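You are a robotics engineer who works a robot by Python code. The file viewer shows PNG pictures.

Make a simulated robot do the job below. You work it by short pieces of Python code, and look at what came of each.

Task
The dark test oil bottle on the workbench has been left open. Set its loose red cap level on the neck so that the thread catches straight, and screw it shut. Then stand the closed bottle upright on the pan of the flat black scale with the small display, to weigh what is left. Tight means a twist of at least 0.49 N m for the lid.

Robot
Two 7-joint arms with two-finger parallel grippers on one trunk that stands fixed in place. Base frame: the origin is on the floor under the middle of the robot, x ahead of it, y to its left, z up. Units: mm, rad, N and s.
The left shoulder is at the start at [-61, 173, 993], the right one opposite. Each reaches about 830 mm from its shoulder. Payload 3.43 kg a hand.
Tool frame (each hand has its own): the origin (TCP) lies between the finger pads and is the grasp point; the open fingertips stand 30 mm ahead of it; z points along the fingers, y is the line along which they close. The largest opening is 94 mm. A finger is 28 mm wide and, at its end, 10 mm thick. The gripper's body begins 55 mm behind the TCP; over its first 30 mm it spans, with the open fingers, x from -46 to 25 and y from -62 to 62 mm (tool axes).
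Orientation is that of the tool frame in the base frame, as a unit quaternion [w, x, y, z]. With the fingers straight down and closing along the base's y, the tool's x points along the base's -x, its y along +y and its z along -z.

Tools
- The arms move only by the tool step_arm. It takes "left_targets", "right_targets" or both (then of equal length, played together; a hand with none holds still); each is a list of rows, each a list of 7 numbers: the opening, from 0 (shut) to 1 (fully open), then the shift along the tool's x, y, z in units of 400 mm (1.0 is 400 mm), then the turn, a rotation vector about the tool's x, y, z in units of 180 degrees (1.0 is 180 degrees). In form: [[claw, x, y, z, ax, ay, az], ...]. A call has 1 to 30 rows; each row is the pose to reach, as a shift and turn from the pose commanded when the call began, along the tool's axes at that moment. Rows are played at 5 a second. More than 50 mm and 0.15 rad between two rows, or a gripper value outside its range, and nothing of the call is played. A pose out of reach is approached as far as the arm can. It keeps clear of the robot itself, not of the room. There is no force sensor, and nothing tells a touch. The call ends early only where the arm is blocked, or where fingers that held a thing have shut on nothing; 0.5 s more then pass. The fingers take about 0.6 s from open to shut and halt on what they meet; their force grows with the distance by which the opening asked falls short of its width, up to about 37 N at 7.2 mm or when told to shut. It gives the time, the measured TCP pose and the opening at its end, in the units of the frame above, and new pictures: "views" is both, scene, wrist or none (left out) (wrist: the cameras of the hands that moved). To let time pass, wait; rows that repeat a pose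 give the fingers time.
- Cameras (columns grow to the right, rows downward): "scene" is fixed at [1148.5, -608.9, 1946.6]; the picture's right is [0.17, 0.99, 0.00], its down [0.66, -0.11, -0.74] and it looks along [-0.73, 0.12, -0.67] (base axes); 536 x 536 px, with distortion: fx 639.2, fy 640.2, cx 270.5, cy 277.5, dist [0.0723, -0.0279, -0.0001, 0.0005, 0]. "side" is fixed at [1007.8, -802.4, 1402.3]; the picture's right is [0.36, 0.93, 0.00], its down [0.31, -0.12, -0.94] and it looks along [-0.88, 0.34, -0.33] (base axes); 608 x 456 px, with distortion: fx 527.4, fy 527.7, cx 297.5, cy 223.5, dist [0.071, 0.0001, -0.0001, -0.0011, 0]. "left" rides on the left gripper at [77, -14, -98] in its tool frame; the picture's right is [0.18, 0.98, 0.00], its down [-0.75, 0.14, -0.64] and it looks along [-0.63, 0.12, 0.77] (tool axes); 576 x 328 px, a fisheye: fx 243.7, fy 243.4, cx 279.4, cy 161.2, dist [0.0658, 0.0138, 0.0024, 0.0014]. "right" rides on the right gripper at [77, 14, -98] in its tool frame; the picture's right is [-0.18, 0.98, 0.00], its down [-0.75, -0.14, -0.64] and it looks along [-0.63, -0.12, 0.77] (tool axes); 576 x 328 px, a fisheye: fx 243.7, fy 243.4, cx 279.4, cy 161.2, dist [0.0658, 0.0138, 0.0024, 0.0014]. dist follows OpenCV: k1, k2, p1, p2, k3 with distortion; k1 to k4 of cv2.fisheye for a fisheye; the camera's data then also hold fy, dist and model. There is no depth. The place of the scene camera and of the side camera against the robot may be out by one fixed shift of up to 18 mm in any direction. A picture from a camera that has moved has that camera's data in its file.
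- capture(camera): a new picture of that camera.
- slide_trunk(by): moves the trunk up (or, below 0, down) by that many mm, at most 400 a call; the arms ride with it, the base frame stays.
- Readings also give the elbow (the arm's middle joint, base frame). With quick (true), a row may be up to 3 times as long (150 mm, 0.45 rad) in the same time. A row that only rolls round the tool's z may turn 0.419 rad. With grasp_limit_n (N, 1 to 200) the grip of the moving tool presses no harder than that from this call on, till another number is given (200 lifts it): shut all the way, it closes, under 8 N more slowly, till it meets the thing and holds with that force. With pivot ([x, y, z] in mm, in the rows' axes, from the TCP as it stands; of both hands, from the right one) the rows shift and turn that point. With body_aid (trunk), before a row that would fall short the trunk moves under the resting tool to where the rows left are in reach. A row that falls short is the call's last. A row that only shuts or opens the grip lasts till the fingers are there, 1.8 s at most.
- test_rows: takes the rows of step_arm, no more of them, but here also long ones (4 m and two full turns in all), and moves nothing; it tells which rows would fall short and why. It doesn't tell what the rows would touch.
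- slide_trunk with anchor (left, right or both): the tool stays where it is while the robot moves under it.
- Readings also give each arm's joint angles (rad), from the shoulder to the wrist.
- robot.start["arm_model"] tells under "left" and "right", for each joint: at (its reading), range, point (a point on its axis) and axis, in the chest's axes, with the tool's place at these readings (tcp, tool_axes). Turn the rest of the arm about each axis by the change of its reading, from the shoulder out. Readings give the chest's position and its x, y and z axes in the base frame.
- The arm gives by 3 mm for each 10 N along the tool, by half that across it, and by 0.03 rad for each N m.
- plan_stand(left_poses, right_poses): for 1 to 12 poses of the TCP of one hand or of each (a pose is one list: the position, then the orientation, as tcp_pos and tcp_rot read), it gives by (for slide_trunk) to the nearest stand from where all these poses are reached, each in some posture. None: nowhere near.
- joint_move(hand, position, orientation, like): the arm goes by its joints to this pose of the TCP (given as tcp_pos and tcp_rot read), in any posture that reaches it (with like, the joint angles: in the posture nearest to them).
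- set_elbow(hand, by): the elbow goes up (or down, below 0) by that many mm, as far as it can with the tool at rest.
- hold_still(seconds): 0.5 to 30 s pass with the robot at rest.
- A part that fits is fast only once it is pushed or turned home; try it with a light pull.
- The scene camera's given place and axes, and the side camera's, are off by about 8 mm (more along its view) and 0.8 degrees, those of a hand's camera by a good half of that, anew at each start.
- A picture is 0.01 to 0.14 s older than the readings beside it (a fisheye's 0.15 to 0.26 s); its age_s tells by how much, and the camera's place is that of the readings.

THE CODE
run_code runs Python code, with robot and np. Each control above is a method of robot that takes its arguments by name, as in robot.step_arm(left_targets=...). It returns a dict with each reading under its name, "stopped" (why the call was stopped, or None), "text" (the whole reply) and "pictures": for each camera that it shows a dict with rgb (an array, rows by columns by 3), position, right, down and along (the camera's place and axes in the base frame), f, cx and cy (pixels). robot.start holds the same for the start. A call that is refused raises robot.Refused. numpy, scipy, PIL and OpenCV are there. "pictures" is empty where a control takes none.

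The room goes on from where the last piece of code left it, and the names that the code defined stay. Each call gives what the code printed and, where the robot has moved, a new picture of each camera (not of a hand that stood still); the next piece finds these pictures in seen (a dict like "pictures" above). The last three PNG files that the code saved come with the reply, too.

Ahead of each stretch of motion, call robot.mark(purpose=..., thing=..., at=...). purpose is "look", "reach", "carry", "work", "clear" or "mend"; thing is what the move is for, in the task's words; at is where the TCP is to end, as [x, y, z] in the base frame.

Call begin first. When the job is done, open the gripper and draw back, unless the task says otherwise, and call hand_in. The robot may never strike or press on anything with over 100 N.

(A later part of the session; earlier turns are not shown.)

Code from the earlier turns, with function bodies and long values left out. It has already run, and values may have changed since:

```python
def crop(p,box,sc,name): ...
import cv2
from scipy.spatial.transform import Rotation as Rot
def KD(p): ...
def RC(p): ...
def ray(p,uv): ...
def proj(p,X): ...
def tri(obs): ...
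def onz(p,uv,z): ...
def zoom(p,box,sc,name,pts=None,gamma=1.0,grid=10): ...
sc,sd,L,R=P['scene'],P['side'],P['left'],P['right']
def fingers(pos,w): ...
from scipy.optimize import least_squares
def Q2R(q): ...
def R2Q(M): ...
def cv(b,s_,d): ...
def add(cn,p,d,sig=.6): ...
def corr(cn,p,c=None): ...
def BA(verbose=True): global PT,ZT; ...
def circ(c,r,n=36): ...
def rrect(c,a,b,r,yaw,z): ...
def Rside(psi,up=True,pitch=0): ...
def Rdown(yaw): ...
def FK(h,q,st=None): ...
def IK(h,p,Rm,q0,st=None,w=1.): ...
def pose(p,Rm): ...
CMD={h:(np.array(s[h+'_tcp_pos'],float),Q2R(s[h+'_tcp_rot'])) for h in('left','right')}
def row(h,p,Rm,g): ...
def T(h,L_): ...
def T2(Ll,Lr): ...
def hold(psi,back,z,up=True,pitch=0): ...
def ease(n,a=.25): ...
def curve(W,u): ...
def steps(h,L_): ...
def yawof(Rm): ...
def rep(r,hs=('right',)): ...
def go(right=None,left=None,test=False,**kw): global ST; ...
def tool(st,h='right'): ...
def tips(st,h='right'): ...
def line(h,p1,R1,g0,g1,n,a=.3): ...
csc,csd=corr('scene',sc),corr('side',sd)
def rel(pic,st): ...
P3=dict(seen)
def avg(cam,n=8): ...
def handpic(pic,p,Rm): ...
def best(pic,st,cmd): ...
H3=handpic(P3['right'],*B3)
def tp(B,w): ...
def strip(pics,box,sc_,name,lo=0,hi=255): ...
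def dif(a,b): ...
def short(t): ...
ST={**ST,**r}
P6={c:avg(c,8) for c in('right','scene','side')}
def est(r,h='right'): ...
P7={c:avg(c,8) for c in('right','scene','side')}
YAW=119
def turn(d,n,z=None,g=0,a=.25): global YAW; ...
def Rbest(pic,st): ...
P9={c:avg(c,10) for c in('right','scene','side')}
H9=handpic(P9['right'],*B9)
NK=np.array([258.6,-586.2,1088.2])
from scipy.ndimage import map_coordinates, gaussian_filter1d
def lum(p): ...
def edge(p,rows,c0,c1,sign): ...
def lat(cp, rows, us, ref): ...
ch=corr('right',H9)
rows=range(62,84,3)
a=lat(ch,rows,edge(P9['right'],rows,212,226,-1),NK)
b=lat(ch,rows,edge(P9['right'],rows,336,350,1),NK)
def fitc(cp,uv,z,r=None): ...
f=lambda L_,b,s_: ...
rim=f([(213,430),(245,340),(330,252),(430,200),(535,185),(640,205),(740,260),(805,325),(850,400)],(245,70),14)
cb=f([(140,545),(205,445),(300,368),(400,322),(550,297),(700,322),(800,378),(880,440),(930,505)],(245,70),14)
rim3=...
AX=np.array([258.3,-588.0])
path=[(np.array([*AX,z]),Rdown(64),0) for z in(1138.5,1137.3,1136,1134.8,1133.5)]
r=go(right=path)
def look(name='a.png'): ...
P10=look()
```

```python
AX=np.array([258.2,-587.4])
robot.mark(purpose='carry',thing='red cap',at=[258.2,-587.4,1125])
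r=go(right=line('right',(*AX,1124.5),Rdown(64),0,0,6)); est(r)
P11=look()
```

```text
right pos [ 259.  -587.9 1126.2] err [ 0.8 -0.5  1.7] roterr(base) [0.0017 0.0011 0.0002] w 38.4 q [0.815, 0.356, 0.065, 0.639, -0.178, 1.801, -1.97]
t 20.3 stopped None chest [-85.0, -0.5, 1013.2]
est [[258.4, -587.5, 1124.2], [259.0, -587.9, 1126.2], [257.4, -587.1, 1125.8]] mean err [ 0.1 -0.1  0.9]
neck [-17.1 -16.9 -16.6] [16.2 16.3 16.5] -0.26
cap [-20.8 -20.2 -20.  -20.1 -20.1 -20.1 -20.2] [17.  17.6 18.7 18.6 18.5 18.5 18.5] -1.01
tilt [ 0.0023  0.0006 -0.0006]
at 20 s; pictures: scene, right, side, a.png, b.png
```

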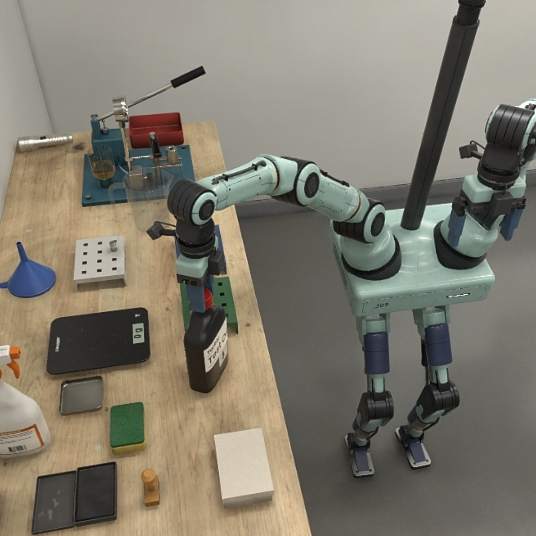

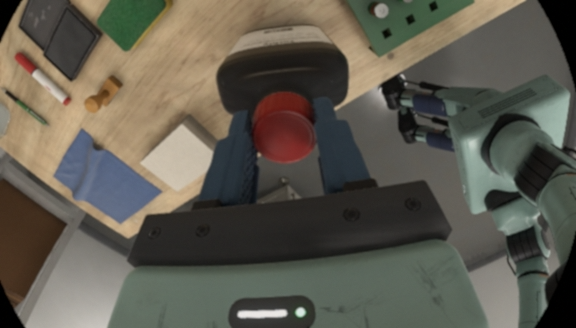

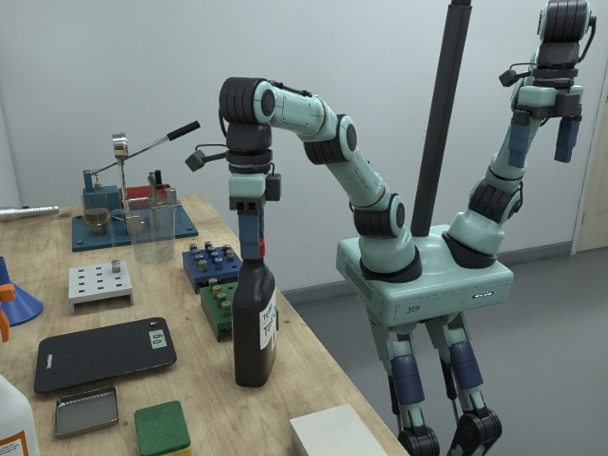

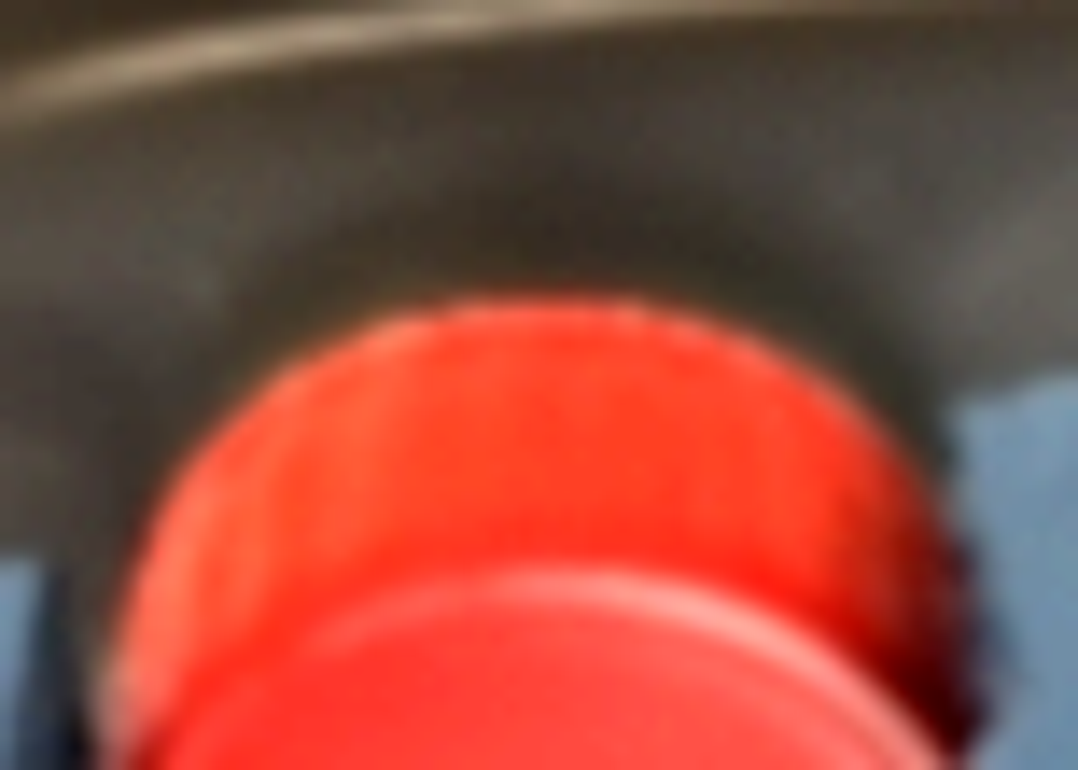

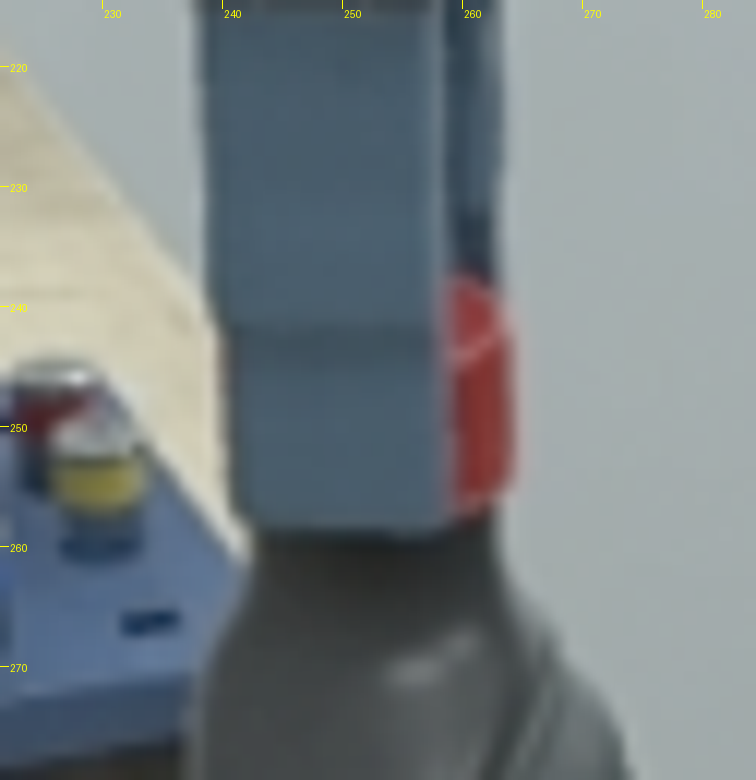

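```python
AX=np.array([258.2,-587.1])
r=go(right=line('right',(*AX,1120.5),Rdown(64),0,0,4)); est(r)
P12=look()
def vshift(A,B,box=(236,150,272,236)):
    a=lum(A).astype(np.float32);b=lum(B).astype(np.float32)
    m=np.zeros(a.shape,np.uint8); m[box[1]:box[3],box[0]:box[2]]=255
    p=cv2.goodFeaturesToTrack(a,40,.01,3,mask=m); q,st,e=cv2.calcOpticalFlowPyrLK(a.astype(np.uint8),b.astype(np.uint8),p,None,winSize=(11,11),maxLevel=2)
    return np.median((q-p).reshape(-1,2),0)
for a,b in((P9,P10),(P10,P11),(P11,P12)): print(vshift(a['side'],b['side']))
```

```text
right pos [ 258.8 -588.3 1121.4] err [ 0.6 -1.2  0.9] roterr(base) [ 0.0011 -0.0017  0.0002] w 38.4 q [0.817, 0.346, 0.065, 0.674, -0.176, 1.775, -1.967]
t 21.4 stopped None chest [-85.2, -0.5, 1013.2]
est [[258.8, -587.6, 1119.6], [258.8, -588.3, 1121.4], [257.2, -586.7, 1120.7]] mean err [ 0.1 -0.4  0.1]
neck [-19.5 -19.7 -16.8] [16.3 16.2 16.4] -1.18
cap [-21.5 -21.6 -21.3 -21.  -20.4 -20.2 -20.2] [17.1 16.8 16.8 16.8 17.9 18.3 18.3] -1.72
tilt [ 0.0016 -0.0003 -0.0008]
[-0.6504364  3.737114 ]
[0.34791565 5.494461  ]
[0.02764893 2.7878113 ]
at 21 s; pictures: scene, right, side, a.png, b.png
```

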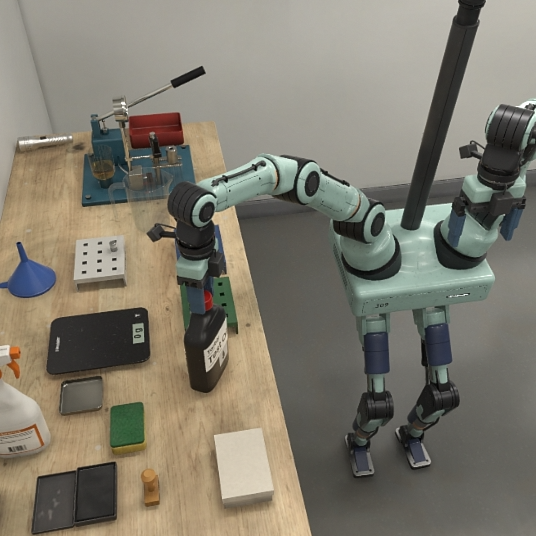

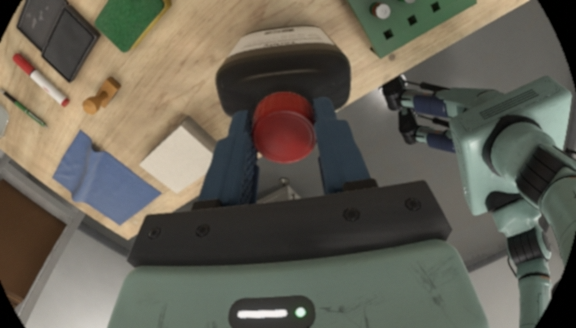

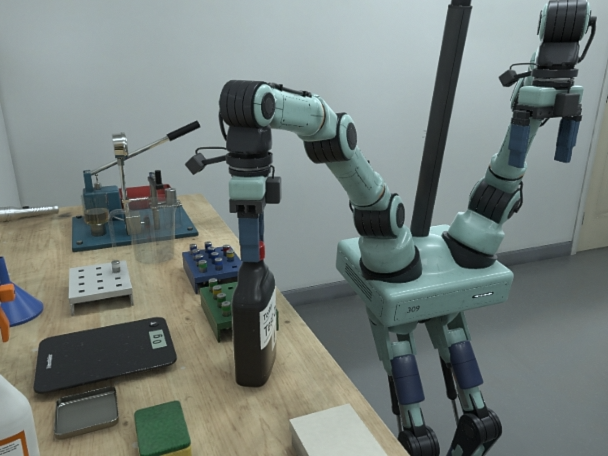

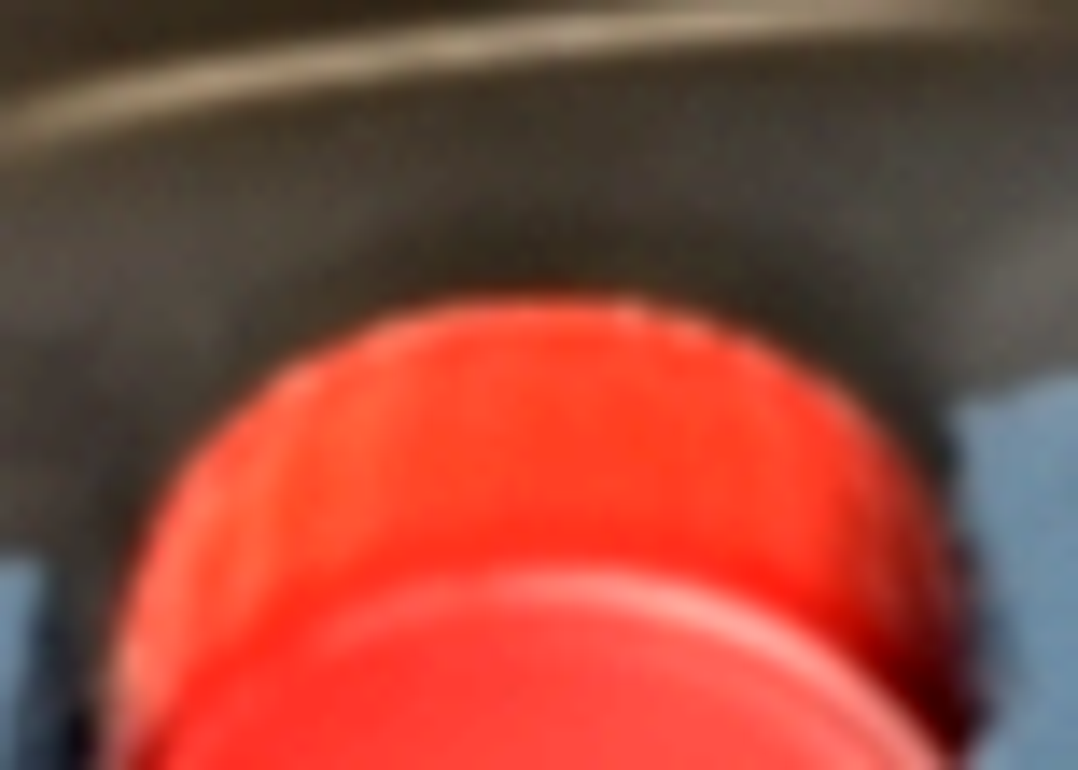

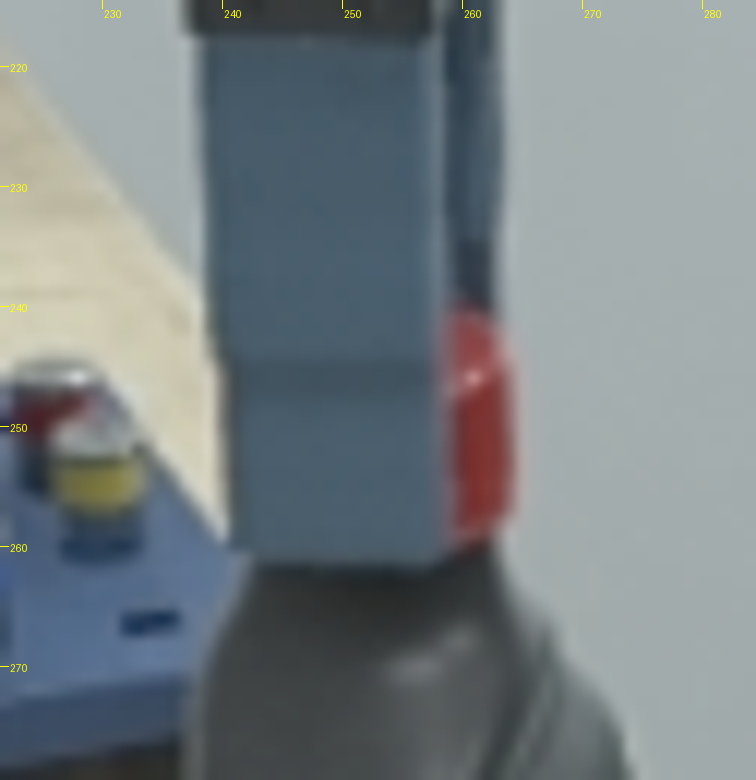

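```python
robot.mark(purpose='carry',thing='red cap',at=[258.2,-587.0,1116])
AX=np.array([258.2,-587.0])
r=go(right=line('right',(*AX,1115.5),Rdown(64),0,0,4)); est(r)
P13=look()
print(vshift(P12['side'],P13['side']))
```

```text
right pos [ 257.  -586.6 1120.6] err [-1.2  0.4  5.1] roterr(base) [-0.0034 -0.0021 -0.0026] w 38.4 q [0.817, 0.333, 0.065, 0.698, -0.176, 1.758, -1.965]
t 22.3 stopped None chest [-85.3, -0.0, 1013.2]
est [[258.4, -586.4, 1119.9], [257.0, -586.6, 1120.6], [256.5, -585.8, 1121.3]] mean err [-0.9  0.7  5.1]
neck [-18.4 -18.  -16.5] [16.9 16.9 17.1] -0.3
cap [-20.1 -20.1 -20.2 -19.6 -18.8 -18.8 -18.9] [18.1 18.  17.8 18.  18.9 19.  19.1] -0.54
tilt [-0.0033 -0.0024 -0.0018]
[ 0.97063446 -0.06304932]
at 22 s; pictures: scene, side, a.png, b.png
```

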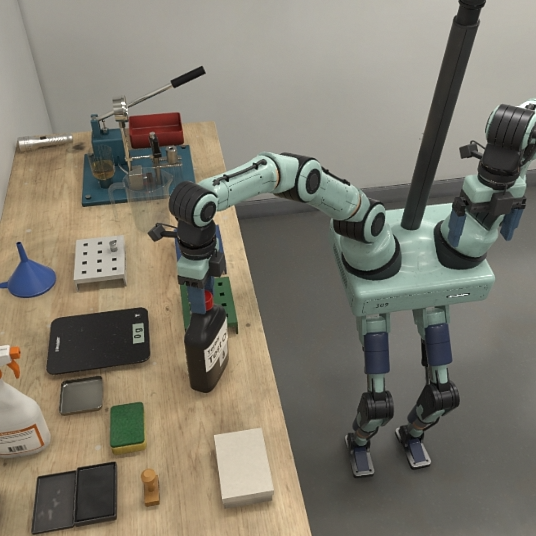

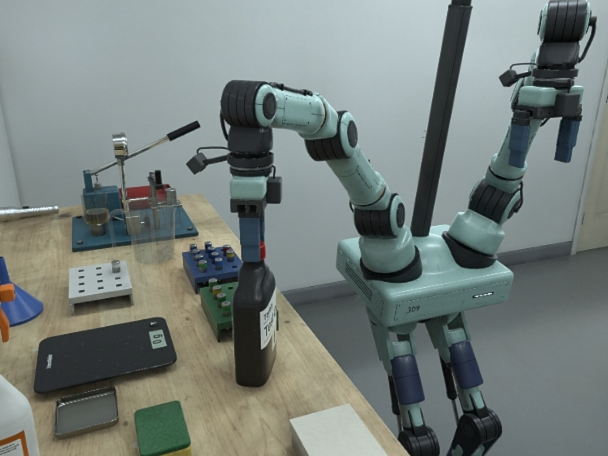

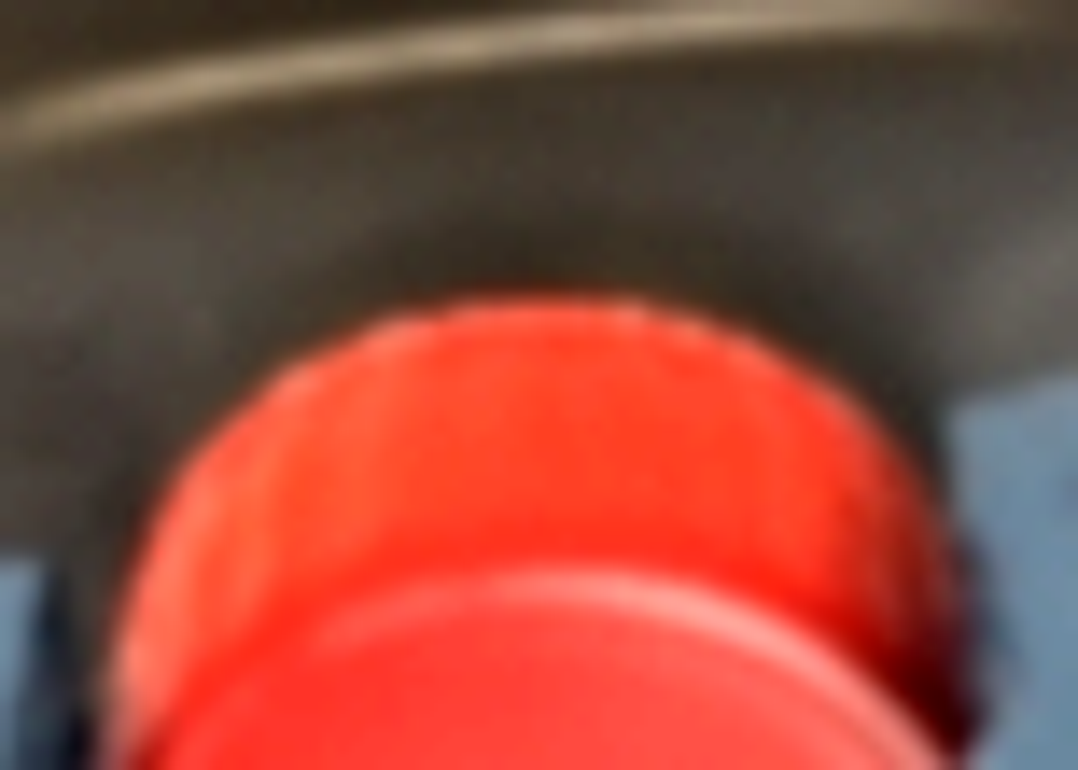

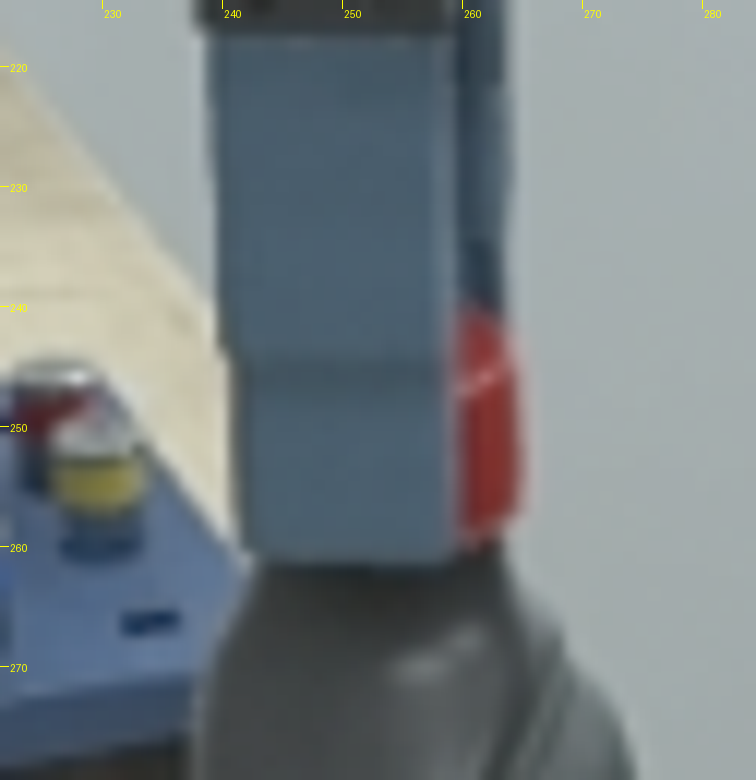

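```python
robot.mark(purpose='work',thing='red cap',at=[258.2,-587.0,1119])
r=turn(50,8,z=1117.5)
P14={c:avg(c,5) for c in('scene','side')}
strip([dif(P14['side'],P12['side']),P14['side']],(205,205,300,400),5,'a.png')
```

```text
right pos [ 256.9 -587.1 1120.1] err [-1.3 -0.1  2.6] roterr(base) [-0.0045  0.0035  0.0024] w 38.4 q [0.756, 0.332, -0.051, 0.7, -0.126, 1.754, -1.117]
t 24.2 stopped None chest [-85.0, -0.4, 1013.2]
est [[258.0, -587.3, 1119.4], [256.9, -587.1, 1120.1], [257.3, -585.9, 1121.2]] mean err [-0.8  0.2  2.7]
yaw 14
at 24 s; pictures: scene, right, side, a.png
```

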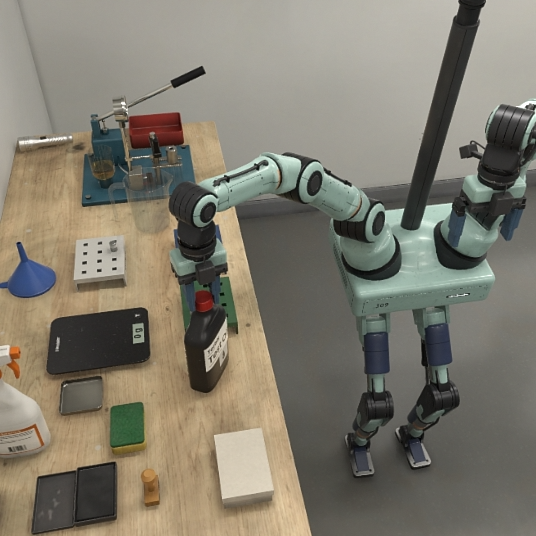

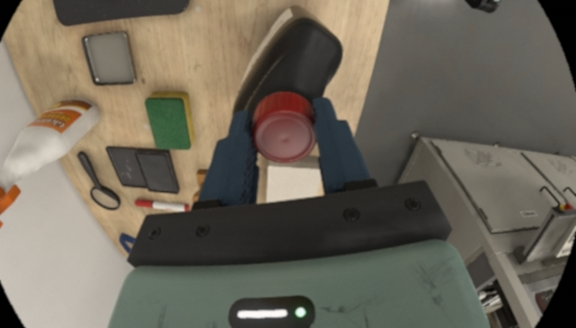

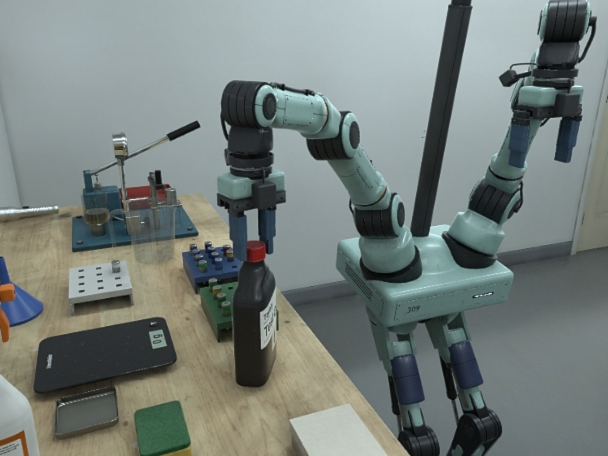

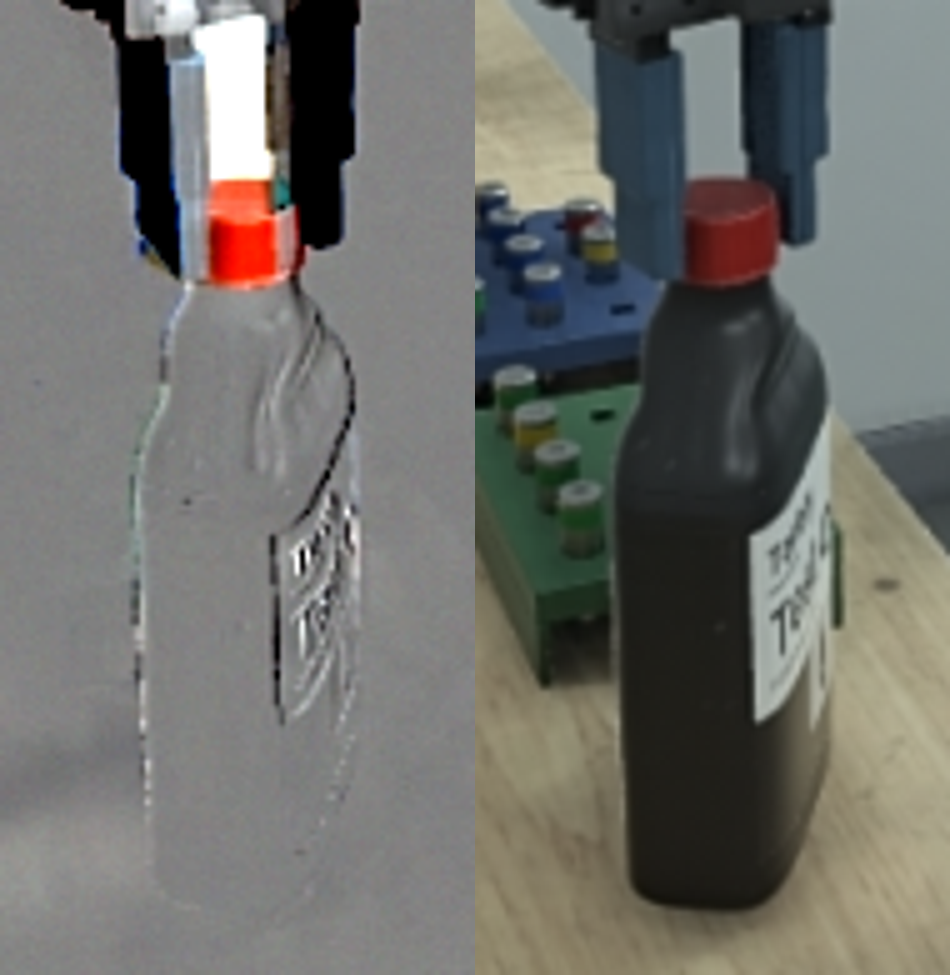

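```python
r=turn(160,12,a=.2)
P15={c:avg(c,5) for c in('scene','side')}
strip([dif(P15['side'],P14['side']),P15['side']],(205,205,300,400),5,'a.png')
```

```text
right pos [ 258.1 -585.8 1118.4] err [-0.1  1.2  0.9] roterr(base) [0.0065 0.0062 0.0077] w 38.4 q [0.567, 0.358, -0.422, 0.688, 0.056, 1.768, 1.6]
t 27.2 stopped None chest [-85.0, -0.5, 1013.2]
est [[258.6, -585.8, 1117.5], [258.1, -585.8, 1118.4], [257.7, -586.8, 1119.7]] mean err [-0.1  0.9  1. ]
yaw -146
at 27 s; pictures: scene, right, side, a.png
```

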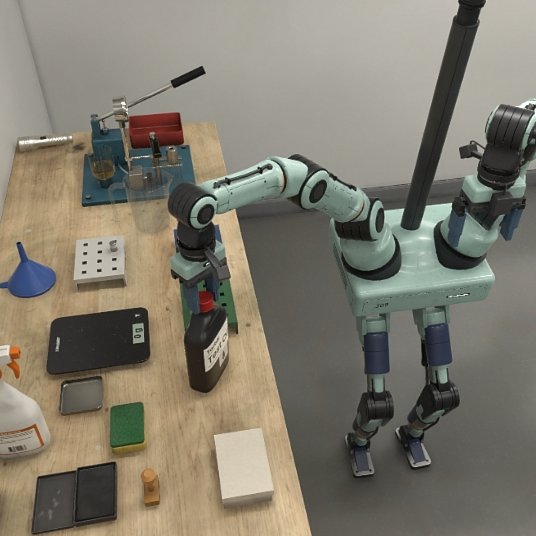

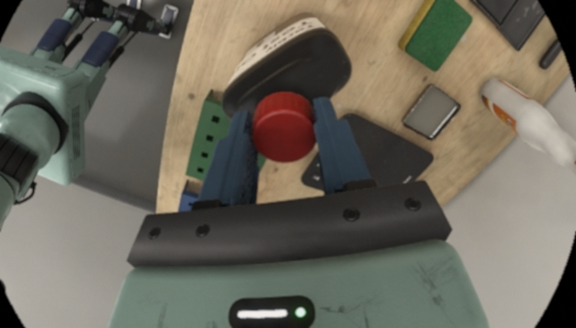

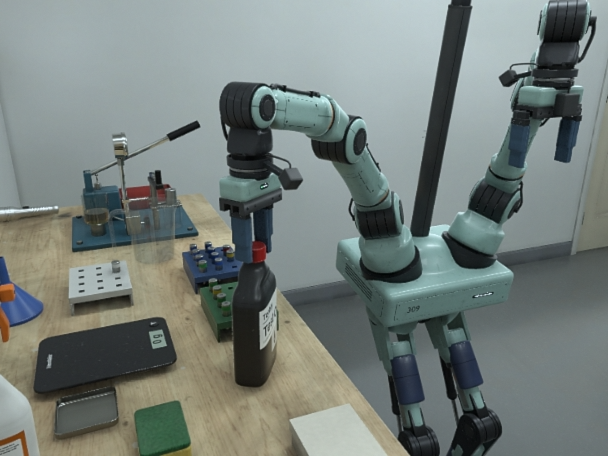

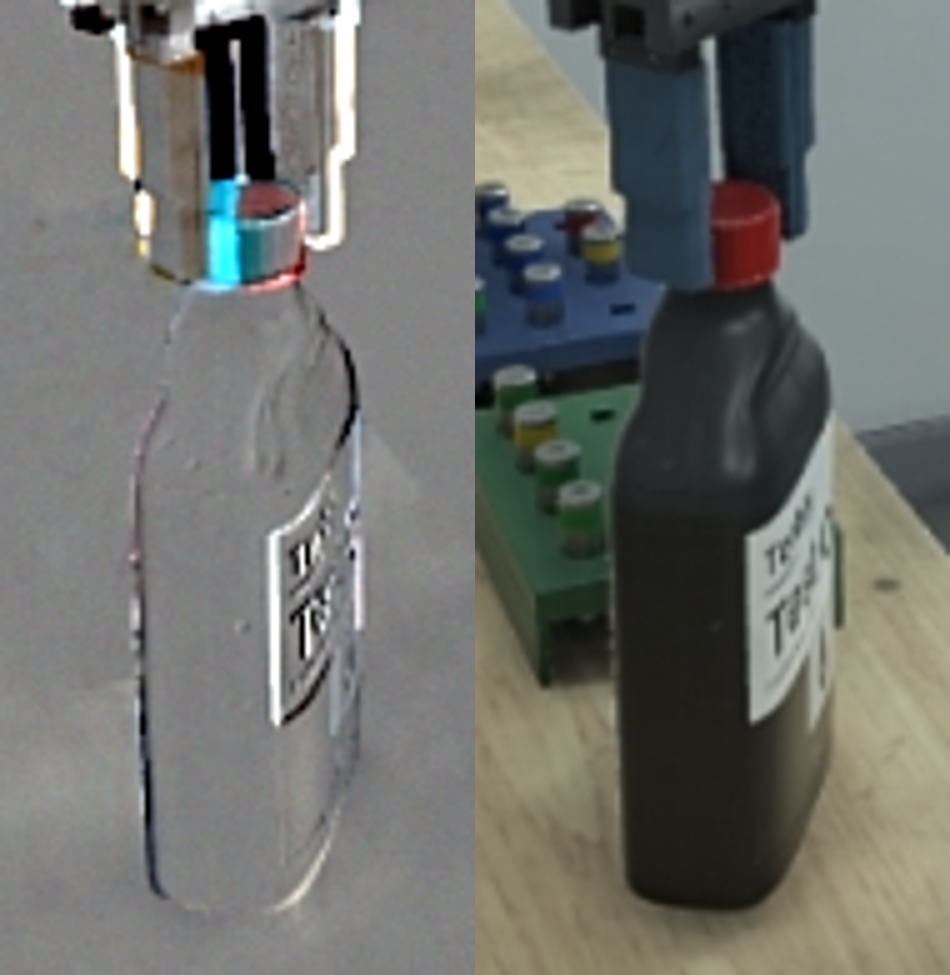

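```python
r=turn(36,5)
P16={c:avg(c,5) for c in('scene','side','right')}
print([onz(csd,(259,311.8),1017),onz(csc,(203.3,349.7),1017)])
zoom(P16['side'],(205,230,305,400),6,'a.png',gamma=.7)
zoom(P16['scene'],(165,285,255,405),8,'b.png',gamma=.7)
```

```text
right pos [ 257.9 -585.6 1118.1] err [-0.3  1.4  0.6] roterr(base) [0.006  0.0019 0.0009] w 38.4 q [0.525, 0.363, -0.51, 0.693, 0.103, 1.765, 2.213]
t 28.6 stopped None chest [-85.2, -0.3, 1013.2]
est [[258.4, -585.7, 1117.4], [257.9, -585.6, 1118.1], [257.8, -587.8, 1118.6]] mean err [-0.2  0.6  0.5]
yaw -182
[array([ 315.4, -595.5, 1017. ]), array([ 315.4, -595.1, 1017. ])]
at 29 s; pictures: scene, right, side, a.png, b.png
```

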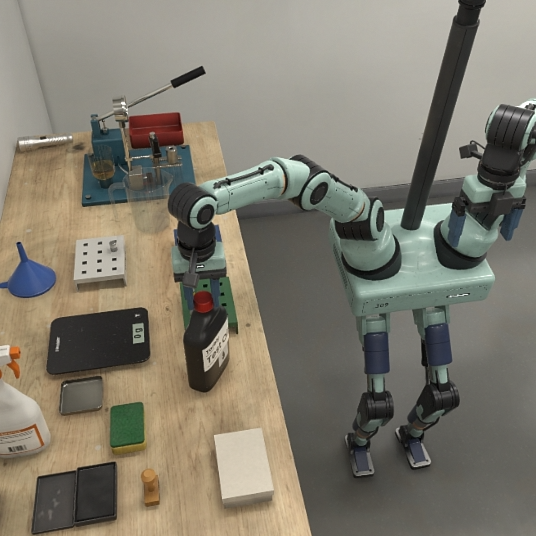

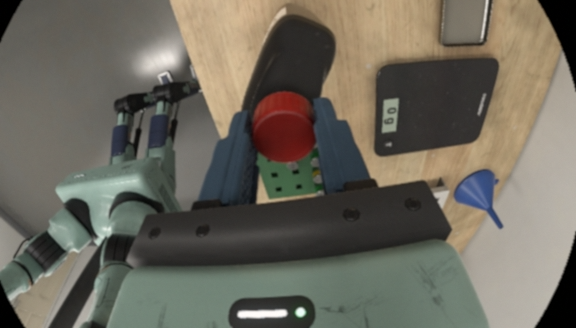

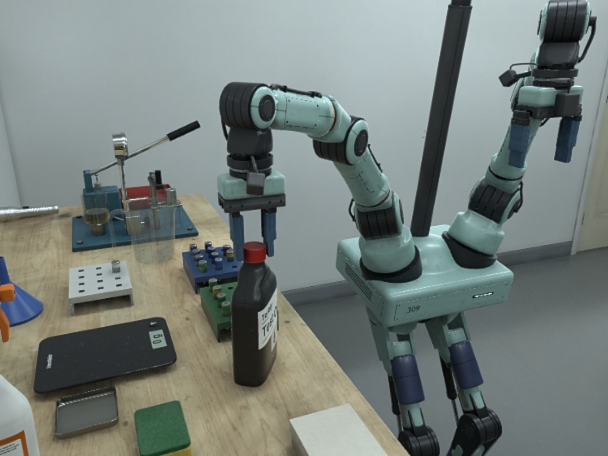

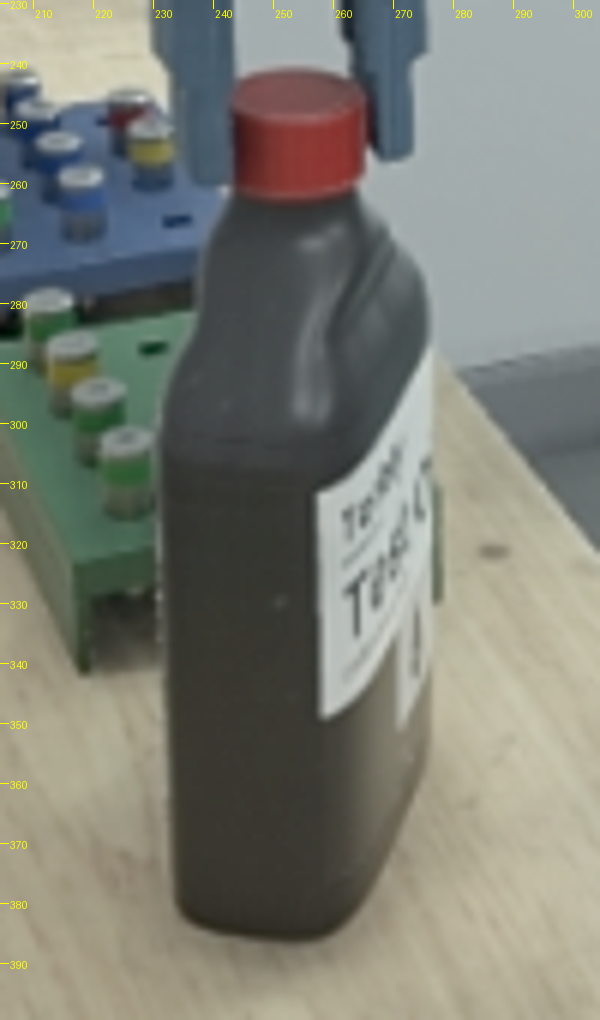

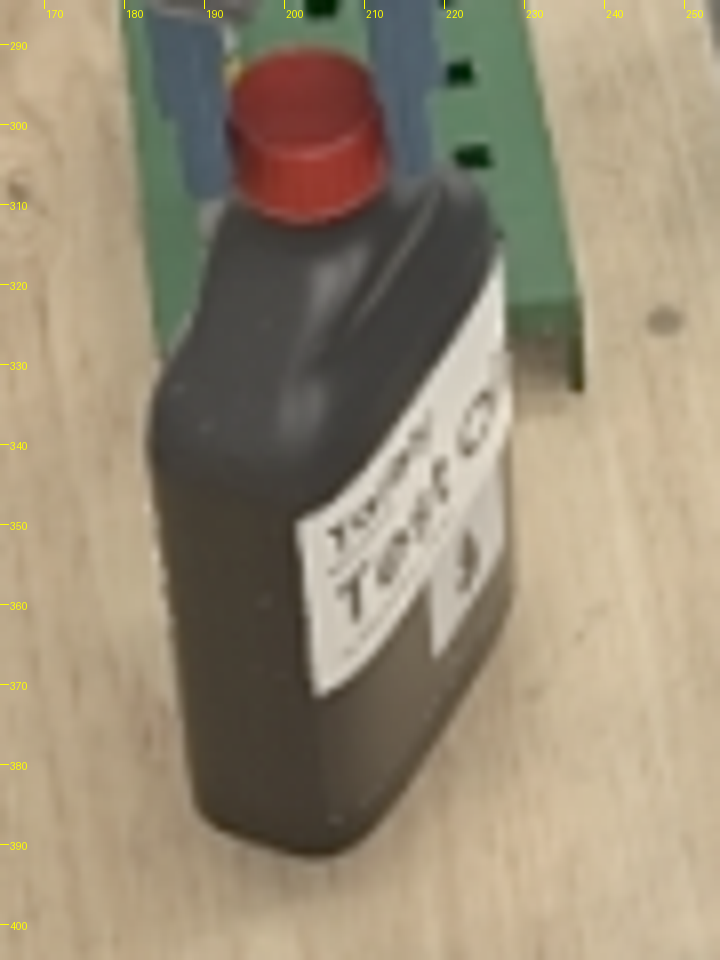

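```python
print(go(right=[(CMD['right'][0],Rdown(YAW-d),0) for d in(20,41)],test=True))
r=turn(41,5)
P17={c:avg(c,5) for c in('scene','side','right')}
zoom(P17['side'],(205,230,305,400),6,'a.png',gamma=.7)
zoom(P17['scene'],(165,285,255,405),8,'b.png',gamma=.7)
```

```text
[array([0.   , 0.367])]
every row is in reach
True
right pos [ 259.3 -586.  1118.1] err [1.1 1.  0.6] roterr(base) [ 0.0108 -0.0107  0.0032] w 38.4 q [0.482, 0.368, -0.609, 0.7, 0.164, 1.758, 2.904]
t 30.1 stopped None chest [-85.0, -0.4, 1013.2]
est [[258.6, -586.7, 1117.6], [259.3, -586.0, 1118.1], [256.9, -587.9, 1118.3]] mean err [0.1 0.1 0.5]
yaw -223
at 30 s; pictures: scene, right, side, a.png, b.png
```

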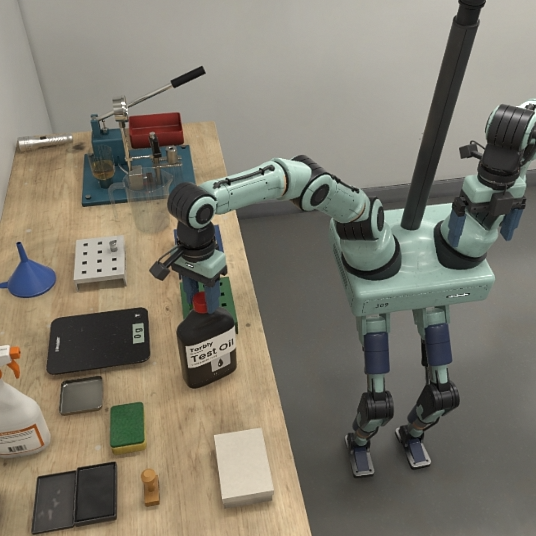

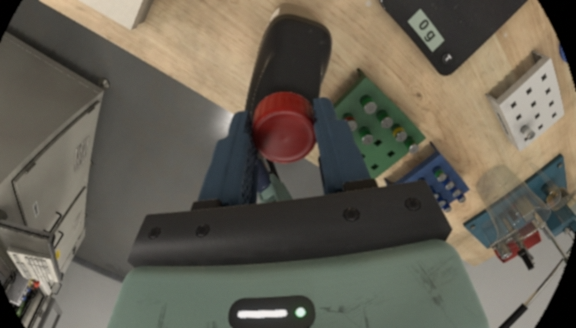

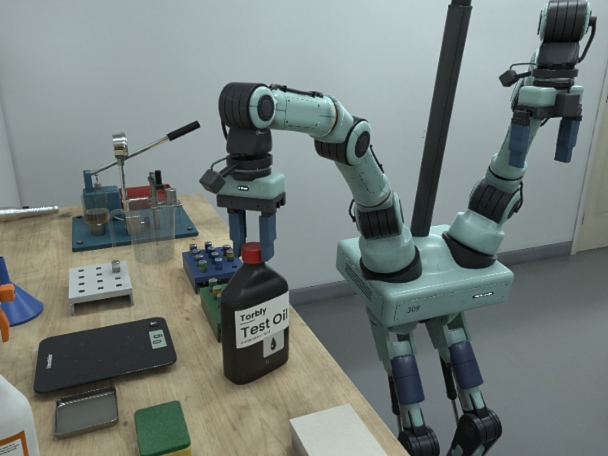

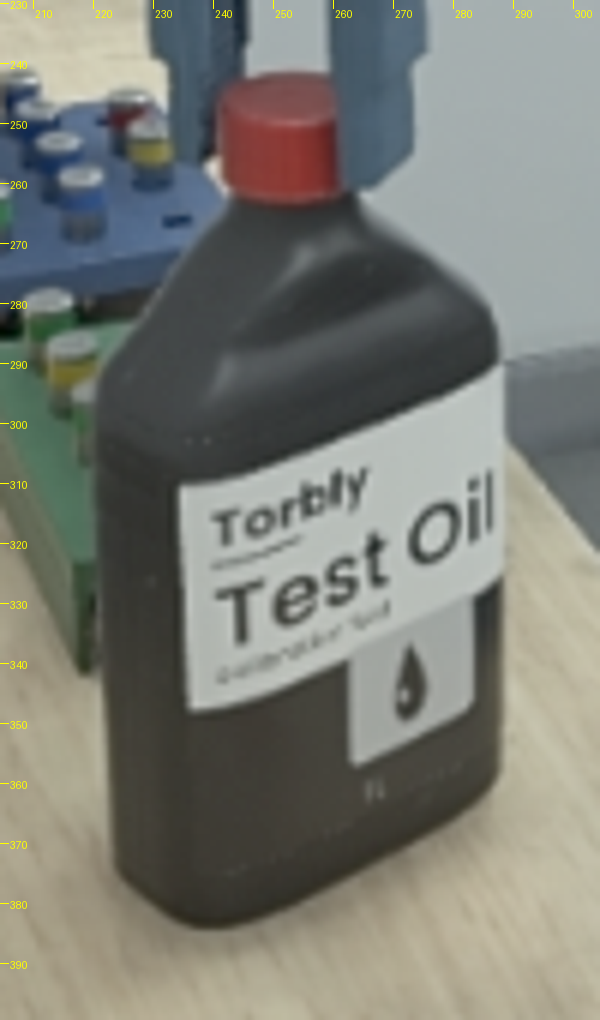

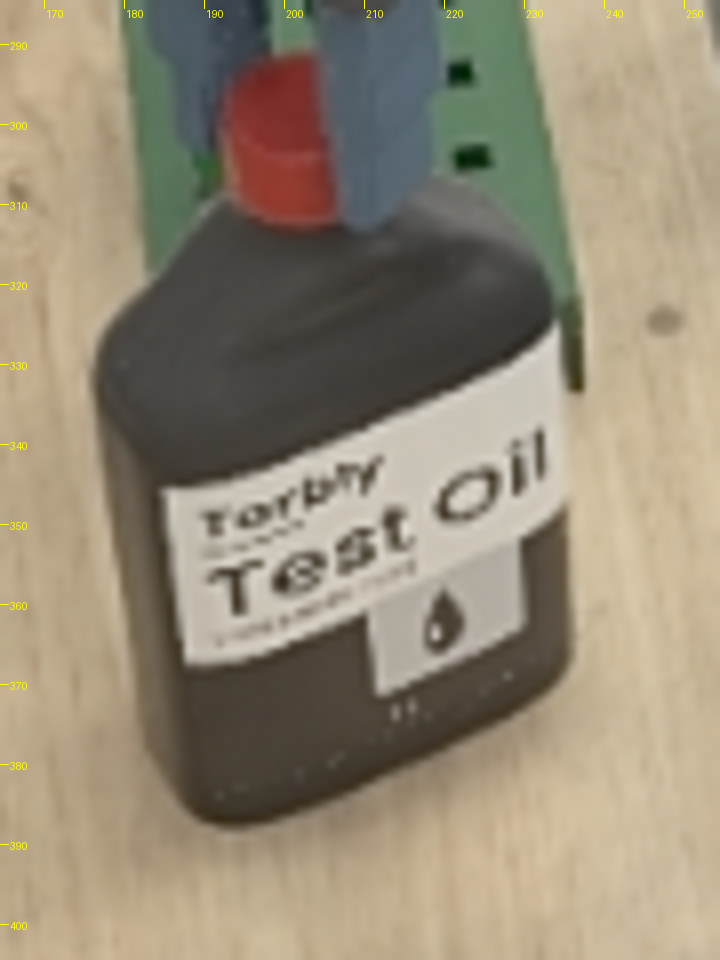

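```python
a=f([(178,486),(189,712),(503,361)],(205,230),6); b=f([(162,487),(185,663),(558,319)],(165,285),8)
for cp,L_ in((csd,a),(csc,b)):
    X=[onz(cp,L_[0],1017),onz(cp,L_[1],951),onz(cp,L_[2],1017)]; print(X,np.degrees(np.arctan2(X[0][1]+586.5,X[0][0]-258.5)),np.degrees(np.arctan2(*(X[0]-X[2])[1::-1])))
print('orig',np.degrees(np.arctan2(-595.3+586.4,315.4-258.5)))
BC=np.array([258.3,-586.5]);PSI=-60
M=np.r_[rrect(BC,53,27,14,np.radians(PSI),882),rrect(BC,53,27,14,np.radians(PSI),1017)]
zoom(P17['side'],(205,230,305,400),6,'a.png',proj(csd,M),gamma=.7)
zoom(P17['scene'],(165,285,255,405),8,'b.png',proj(csc,M),gamma=.7)
B17=(np.array([258.3,-586.8,1118]),Rbest(P17['right'],ST)); H17=corr('right',handpic(P17['right'],*B17))
zoom(P17['right'],(200,0,400,130),5,'c.png',proj(H17,M),gamma=.6)
print(ST['left_tcp_pos'],ST['left_tcp_rot'])
```

```text
[array([ 297.1, -629.9, 1017. ]), array([ 298.3, -629.7,  951. ]), array([ 261.1, -527. , 1017. ])] -48.350076397501454 -70.71739479109581
[array([ 297.6, -630. , 1017. ]), array([ 298.3, -630.1,  951. ]), array([ 258.6, -526.3, 1017. ])] -48.04919350990339 -69.38947962087317
orig -8.889874147413874
[292.3, -57.1, 1229.1] [0.0, 0.0, 1.0, 0.0]
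at 30 s; pictures: a.png, b.png, c.png
```

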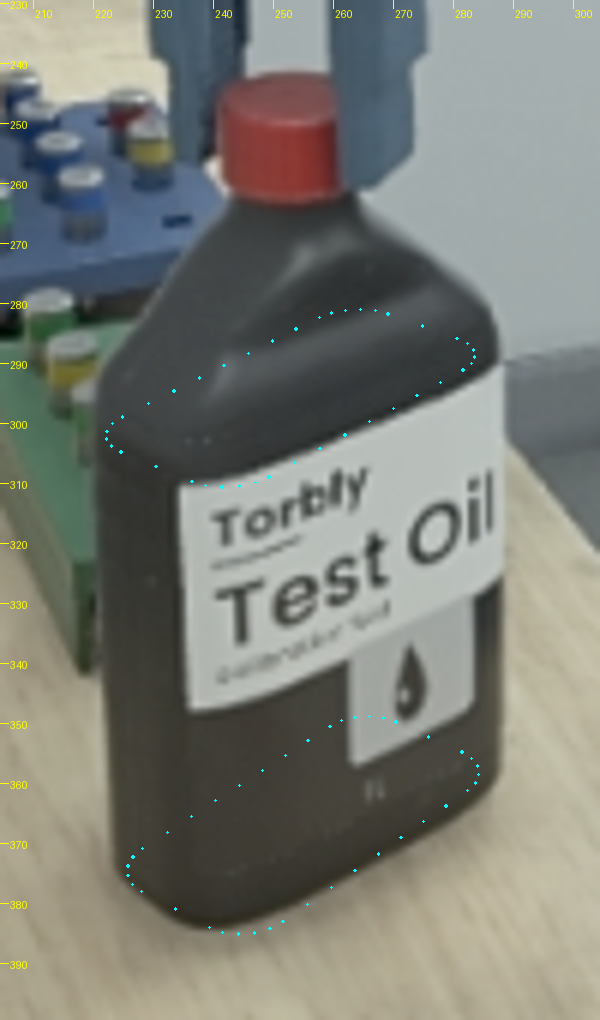

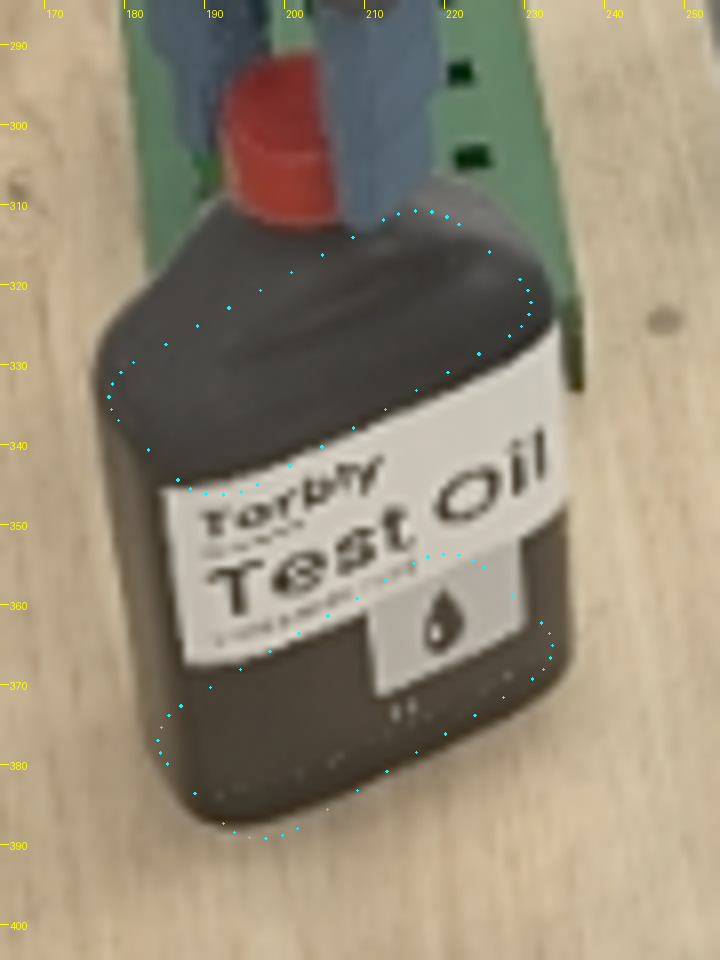

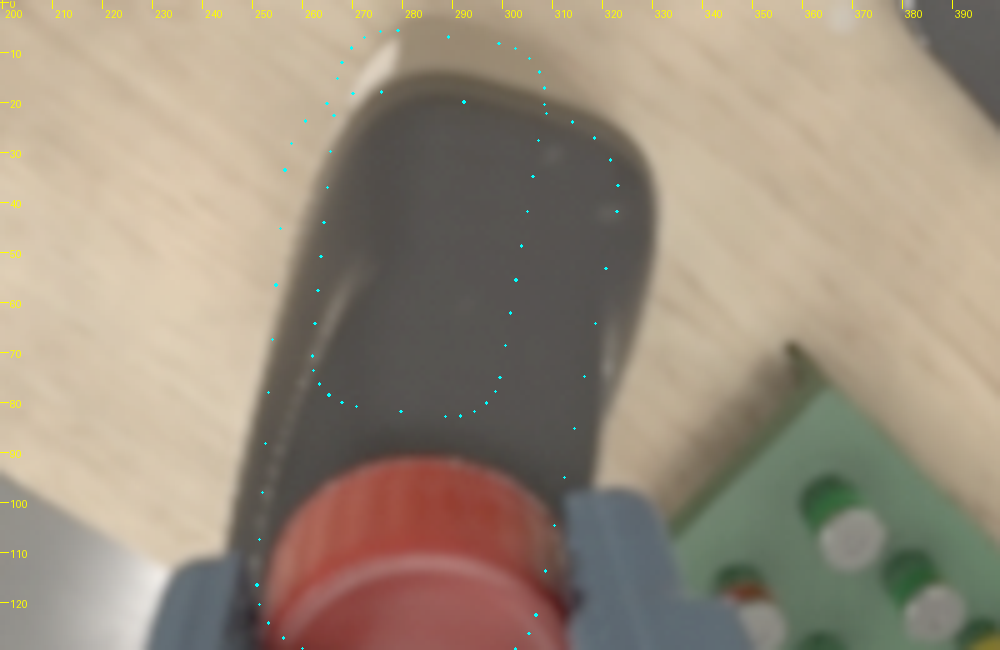

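```python
PSI=-68
M=np.r_[rrect(BC,56,28,14,np.radians(PSI),882),rrect(BC,56,28,14,np.radians(PSI),1017)]
zoom(P17['side'],(205,230,305,400),6,'a.png',proj(csd,M),gamma=.7)
zoom(P17['right'],(200,0,400,130),5,'c.png',proj(H17,M),gamma=.6)
CMD['left']=(np.array([292.0,-57.4,1228.4]),Rdown(0))
dirv=Rside(PSI)[:,2]; RH=Rside(PSI,False,6); HP=np.r_[BC,1003]-22*dirv
n=24; u=ease(n,.22)
W=curve([CMD['left'][0],(245,-270,1115),np.r_[BC,1022]-170*dirv,np.r_[BC,1010]-95*dirv,HP],u)
def sm(x): x=np.clip(x,0,1); return x
lp=[]
for i in range(n):
    k=np.sin(min(1,u[i]/.8)*np.pi/2)*.35+.65*min(1,u[i]/.8); lp.append((W[i],Rside(PSI*k,False,90-84*k),1))
pr_=np.array([258.3,-586.7,1117.5])
rp=[(pr_,Rdown(YAW),.66)]*4+[(pr_,Rdown(YAW+183*x),.66) for x in ease(n-4,.2)]
print(W.round()); go(right=rp,left=lp,test=True)
q=np.array(ST['left_joint angles'])
for p_,Rm,g in lp[::2]+[lp[-1]]:
    q,e=IK('left',p_,Rm,q); pts=FK('left',q)[2]; print(q.round(2),round(e,1),pts[3].round(),pts[5].round(),(p_+Rm@[77,-14,-98]).round())
print(ST['right_elbow'])
```

```text
[[ 292.  -60. 1227.]
 [ 290.  -68. 1223.]
 [ 288.  -81. 1216.]
 [ 284.  -99. 1207.]
 [ 280. -123. 1195.]
 [ 274. -150. 1181.]
 [ 268. -177. 1166.]
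 [ 262. -204. 1152.]
 [ 255. -230. 1137.]
 [ 248. -257. 1122.]
 [ 241. -284. 1107.]
 [ 231. -309. 1090.]
 [ 220. -335. 1072.]
 [ 210. -361. 1055.]
 [ 201. -386. 1039.]
 [ 196. -413. 1027.]
 [ 196. -440. 1019.]
 [ 208. -469. 1014.]
 [ 222. -498. 1010.]
 [ 232. -522. 1007.]
 [ 240. -541. 1005.]
 [ 246. -555. 1004.]
 [ 249. -563. 1003.]
 [ 250. -566. 1003.]]
[array([0.316, 0.2  ]), array([33.108,  0.147])]
left hand would fall short: row 18, 19, 20, 21 (row 18: joint 5 at its end (1 is at the shoulder); short by 21.0 mm and 0.052 rad; another posture of the arm reaches the last pose; with body_aid the robot looks for a place from which the rows are in reach)
right hand would fall short: row 23, 24 (row 23: joint 6, 7 at its end (1 is at the shoulder); short by 1.0 mm and 2.67 rad; another posture of the arm reaches the last pose; with body_aid the robot looks for a place from which the rows are in reach)
[-1.03  0.51 -0.21  0.86 -0.26  1.93  0.74] 0.0 [  89.  114. 1294.] [ 289.  -60. 1432.] [ 213.  -73. 1324.]
[-1.09  0.48 -0.19  0.98 -0.32  1.79  0.73] 0.0 [  77.  118. 1300.] [ 267.  -79. 1420.] [ 201.  -88. 1306.]
[-1.17  0.44 -0.16  1.19 -0.43  1.53  0.75] 0.0 [  58.  125. 1309.] [ 225. -110. 1392.] [ 178. -114. 1268.]
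[-1.24  0.41 -0.12  1.44 -0.58  1.19  0.79] 0.0 [  43.  129. 1315.] [ 177. -137. 1346.] [ 157. -144. 1215.]
[-1.31  0.42 -0.13  1.64 -0.77  0.84  0.91] 0.0 [  35.  123. 1317.] [ 142. -156. 1291.] [ 145. -174. 1160.]
[-1.41  0.48 -0.24  1.78 -1.11  0.49  1.2 ] 0.0 [  25.   99. 1315.] [ 121. -172. 1230.] [ 140. -209. 1104.]
[-1.23  0.59  0.02  1.87 -2.    0.47  1.96] 0.0 [  56.   73. 1297.] [ 106. -191. 1163.] [ 134. -248. 1046.]
[-1.05  0.78  0.24  1.85 -2.57  0.65  2.32] 0.0 [  99.   35. 1259.] [ 101. -217. 1098.] [ 130. -294.  993.]
[-0.75  1.08  0.63  1.71 -2.86  0.78  2.14] 0.1 [ 172.   11. 1174.] [ 114. -255. 1049.] [ 140. -347.  957.]
[-0.58  1.5   1.12  1.38 -2.86  0.7   1.5 ] 4.8 [ 206.  -16. 1049.] [ 147. -309. 1038.] [ 170. -405.  944.]
[-0.71  1.58  1.09  1.07 -2.86  0.54  1.49] 1.5 [ 175.  -53. 1039.] [ 164. -353. 1028.] [ 188. -449.  939.]
[-0.8   1.63  1.08  0.86 -2.84  0.43  1.46] 0.0 [ 152.  -75. 1034.] [ 173. -374. 1025.] [ 196. -471.  937.]
[-0.81  1.63  1.08  0.83 -2.83  0.42  1.46] 0.0 [ 148.  -79. 1033.] [ 174. -377. 1024.] [ 198. -474.  937.]
[95.1, -354.2, 1235.7]
at 30 s; pictures: scene, side, a.png, c.png
```

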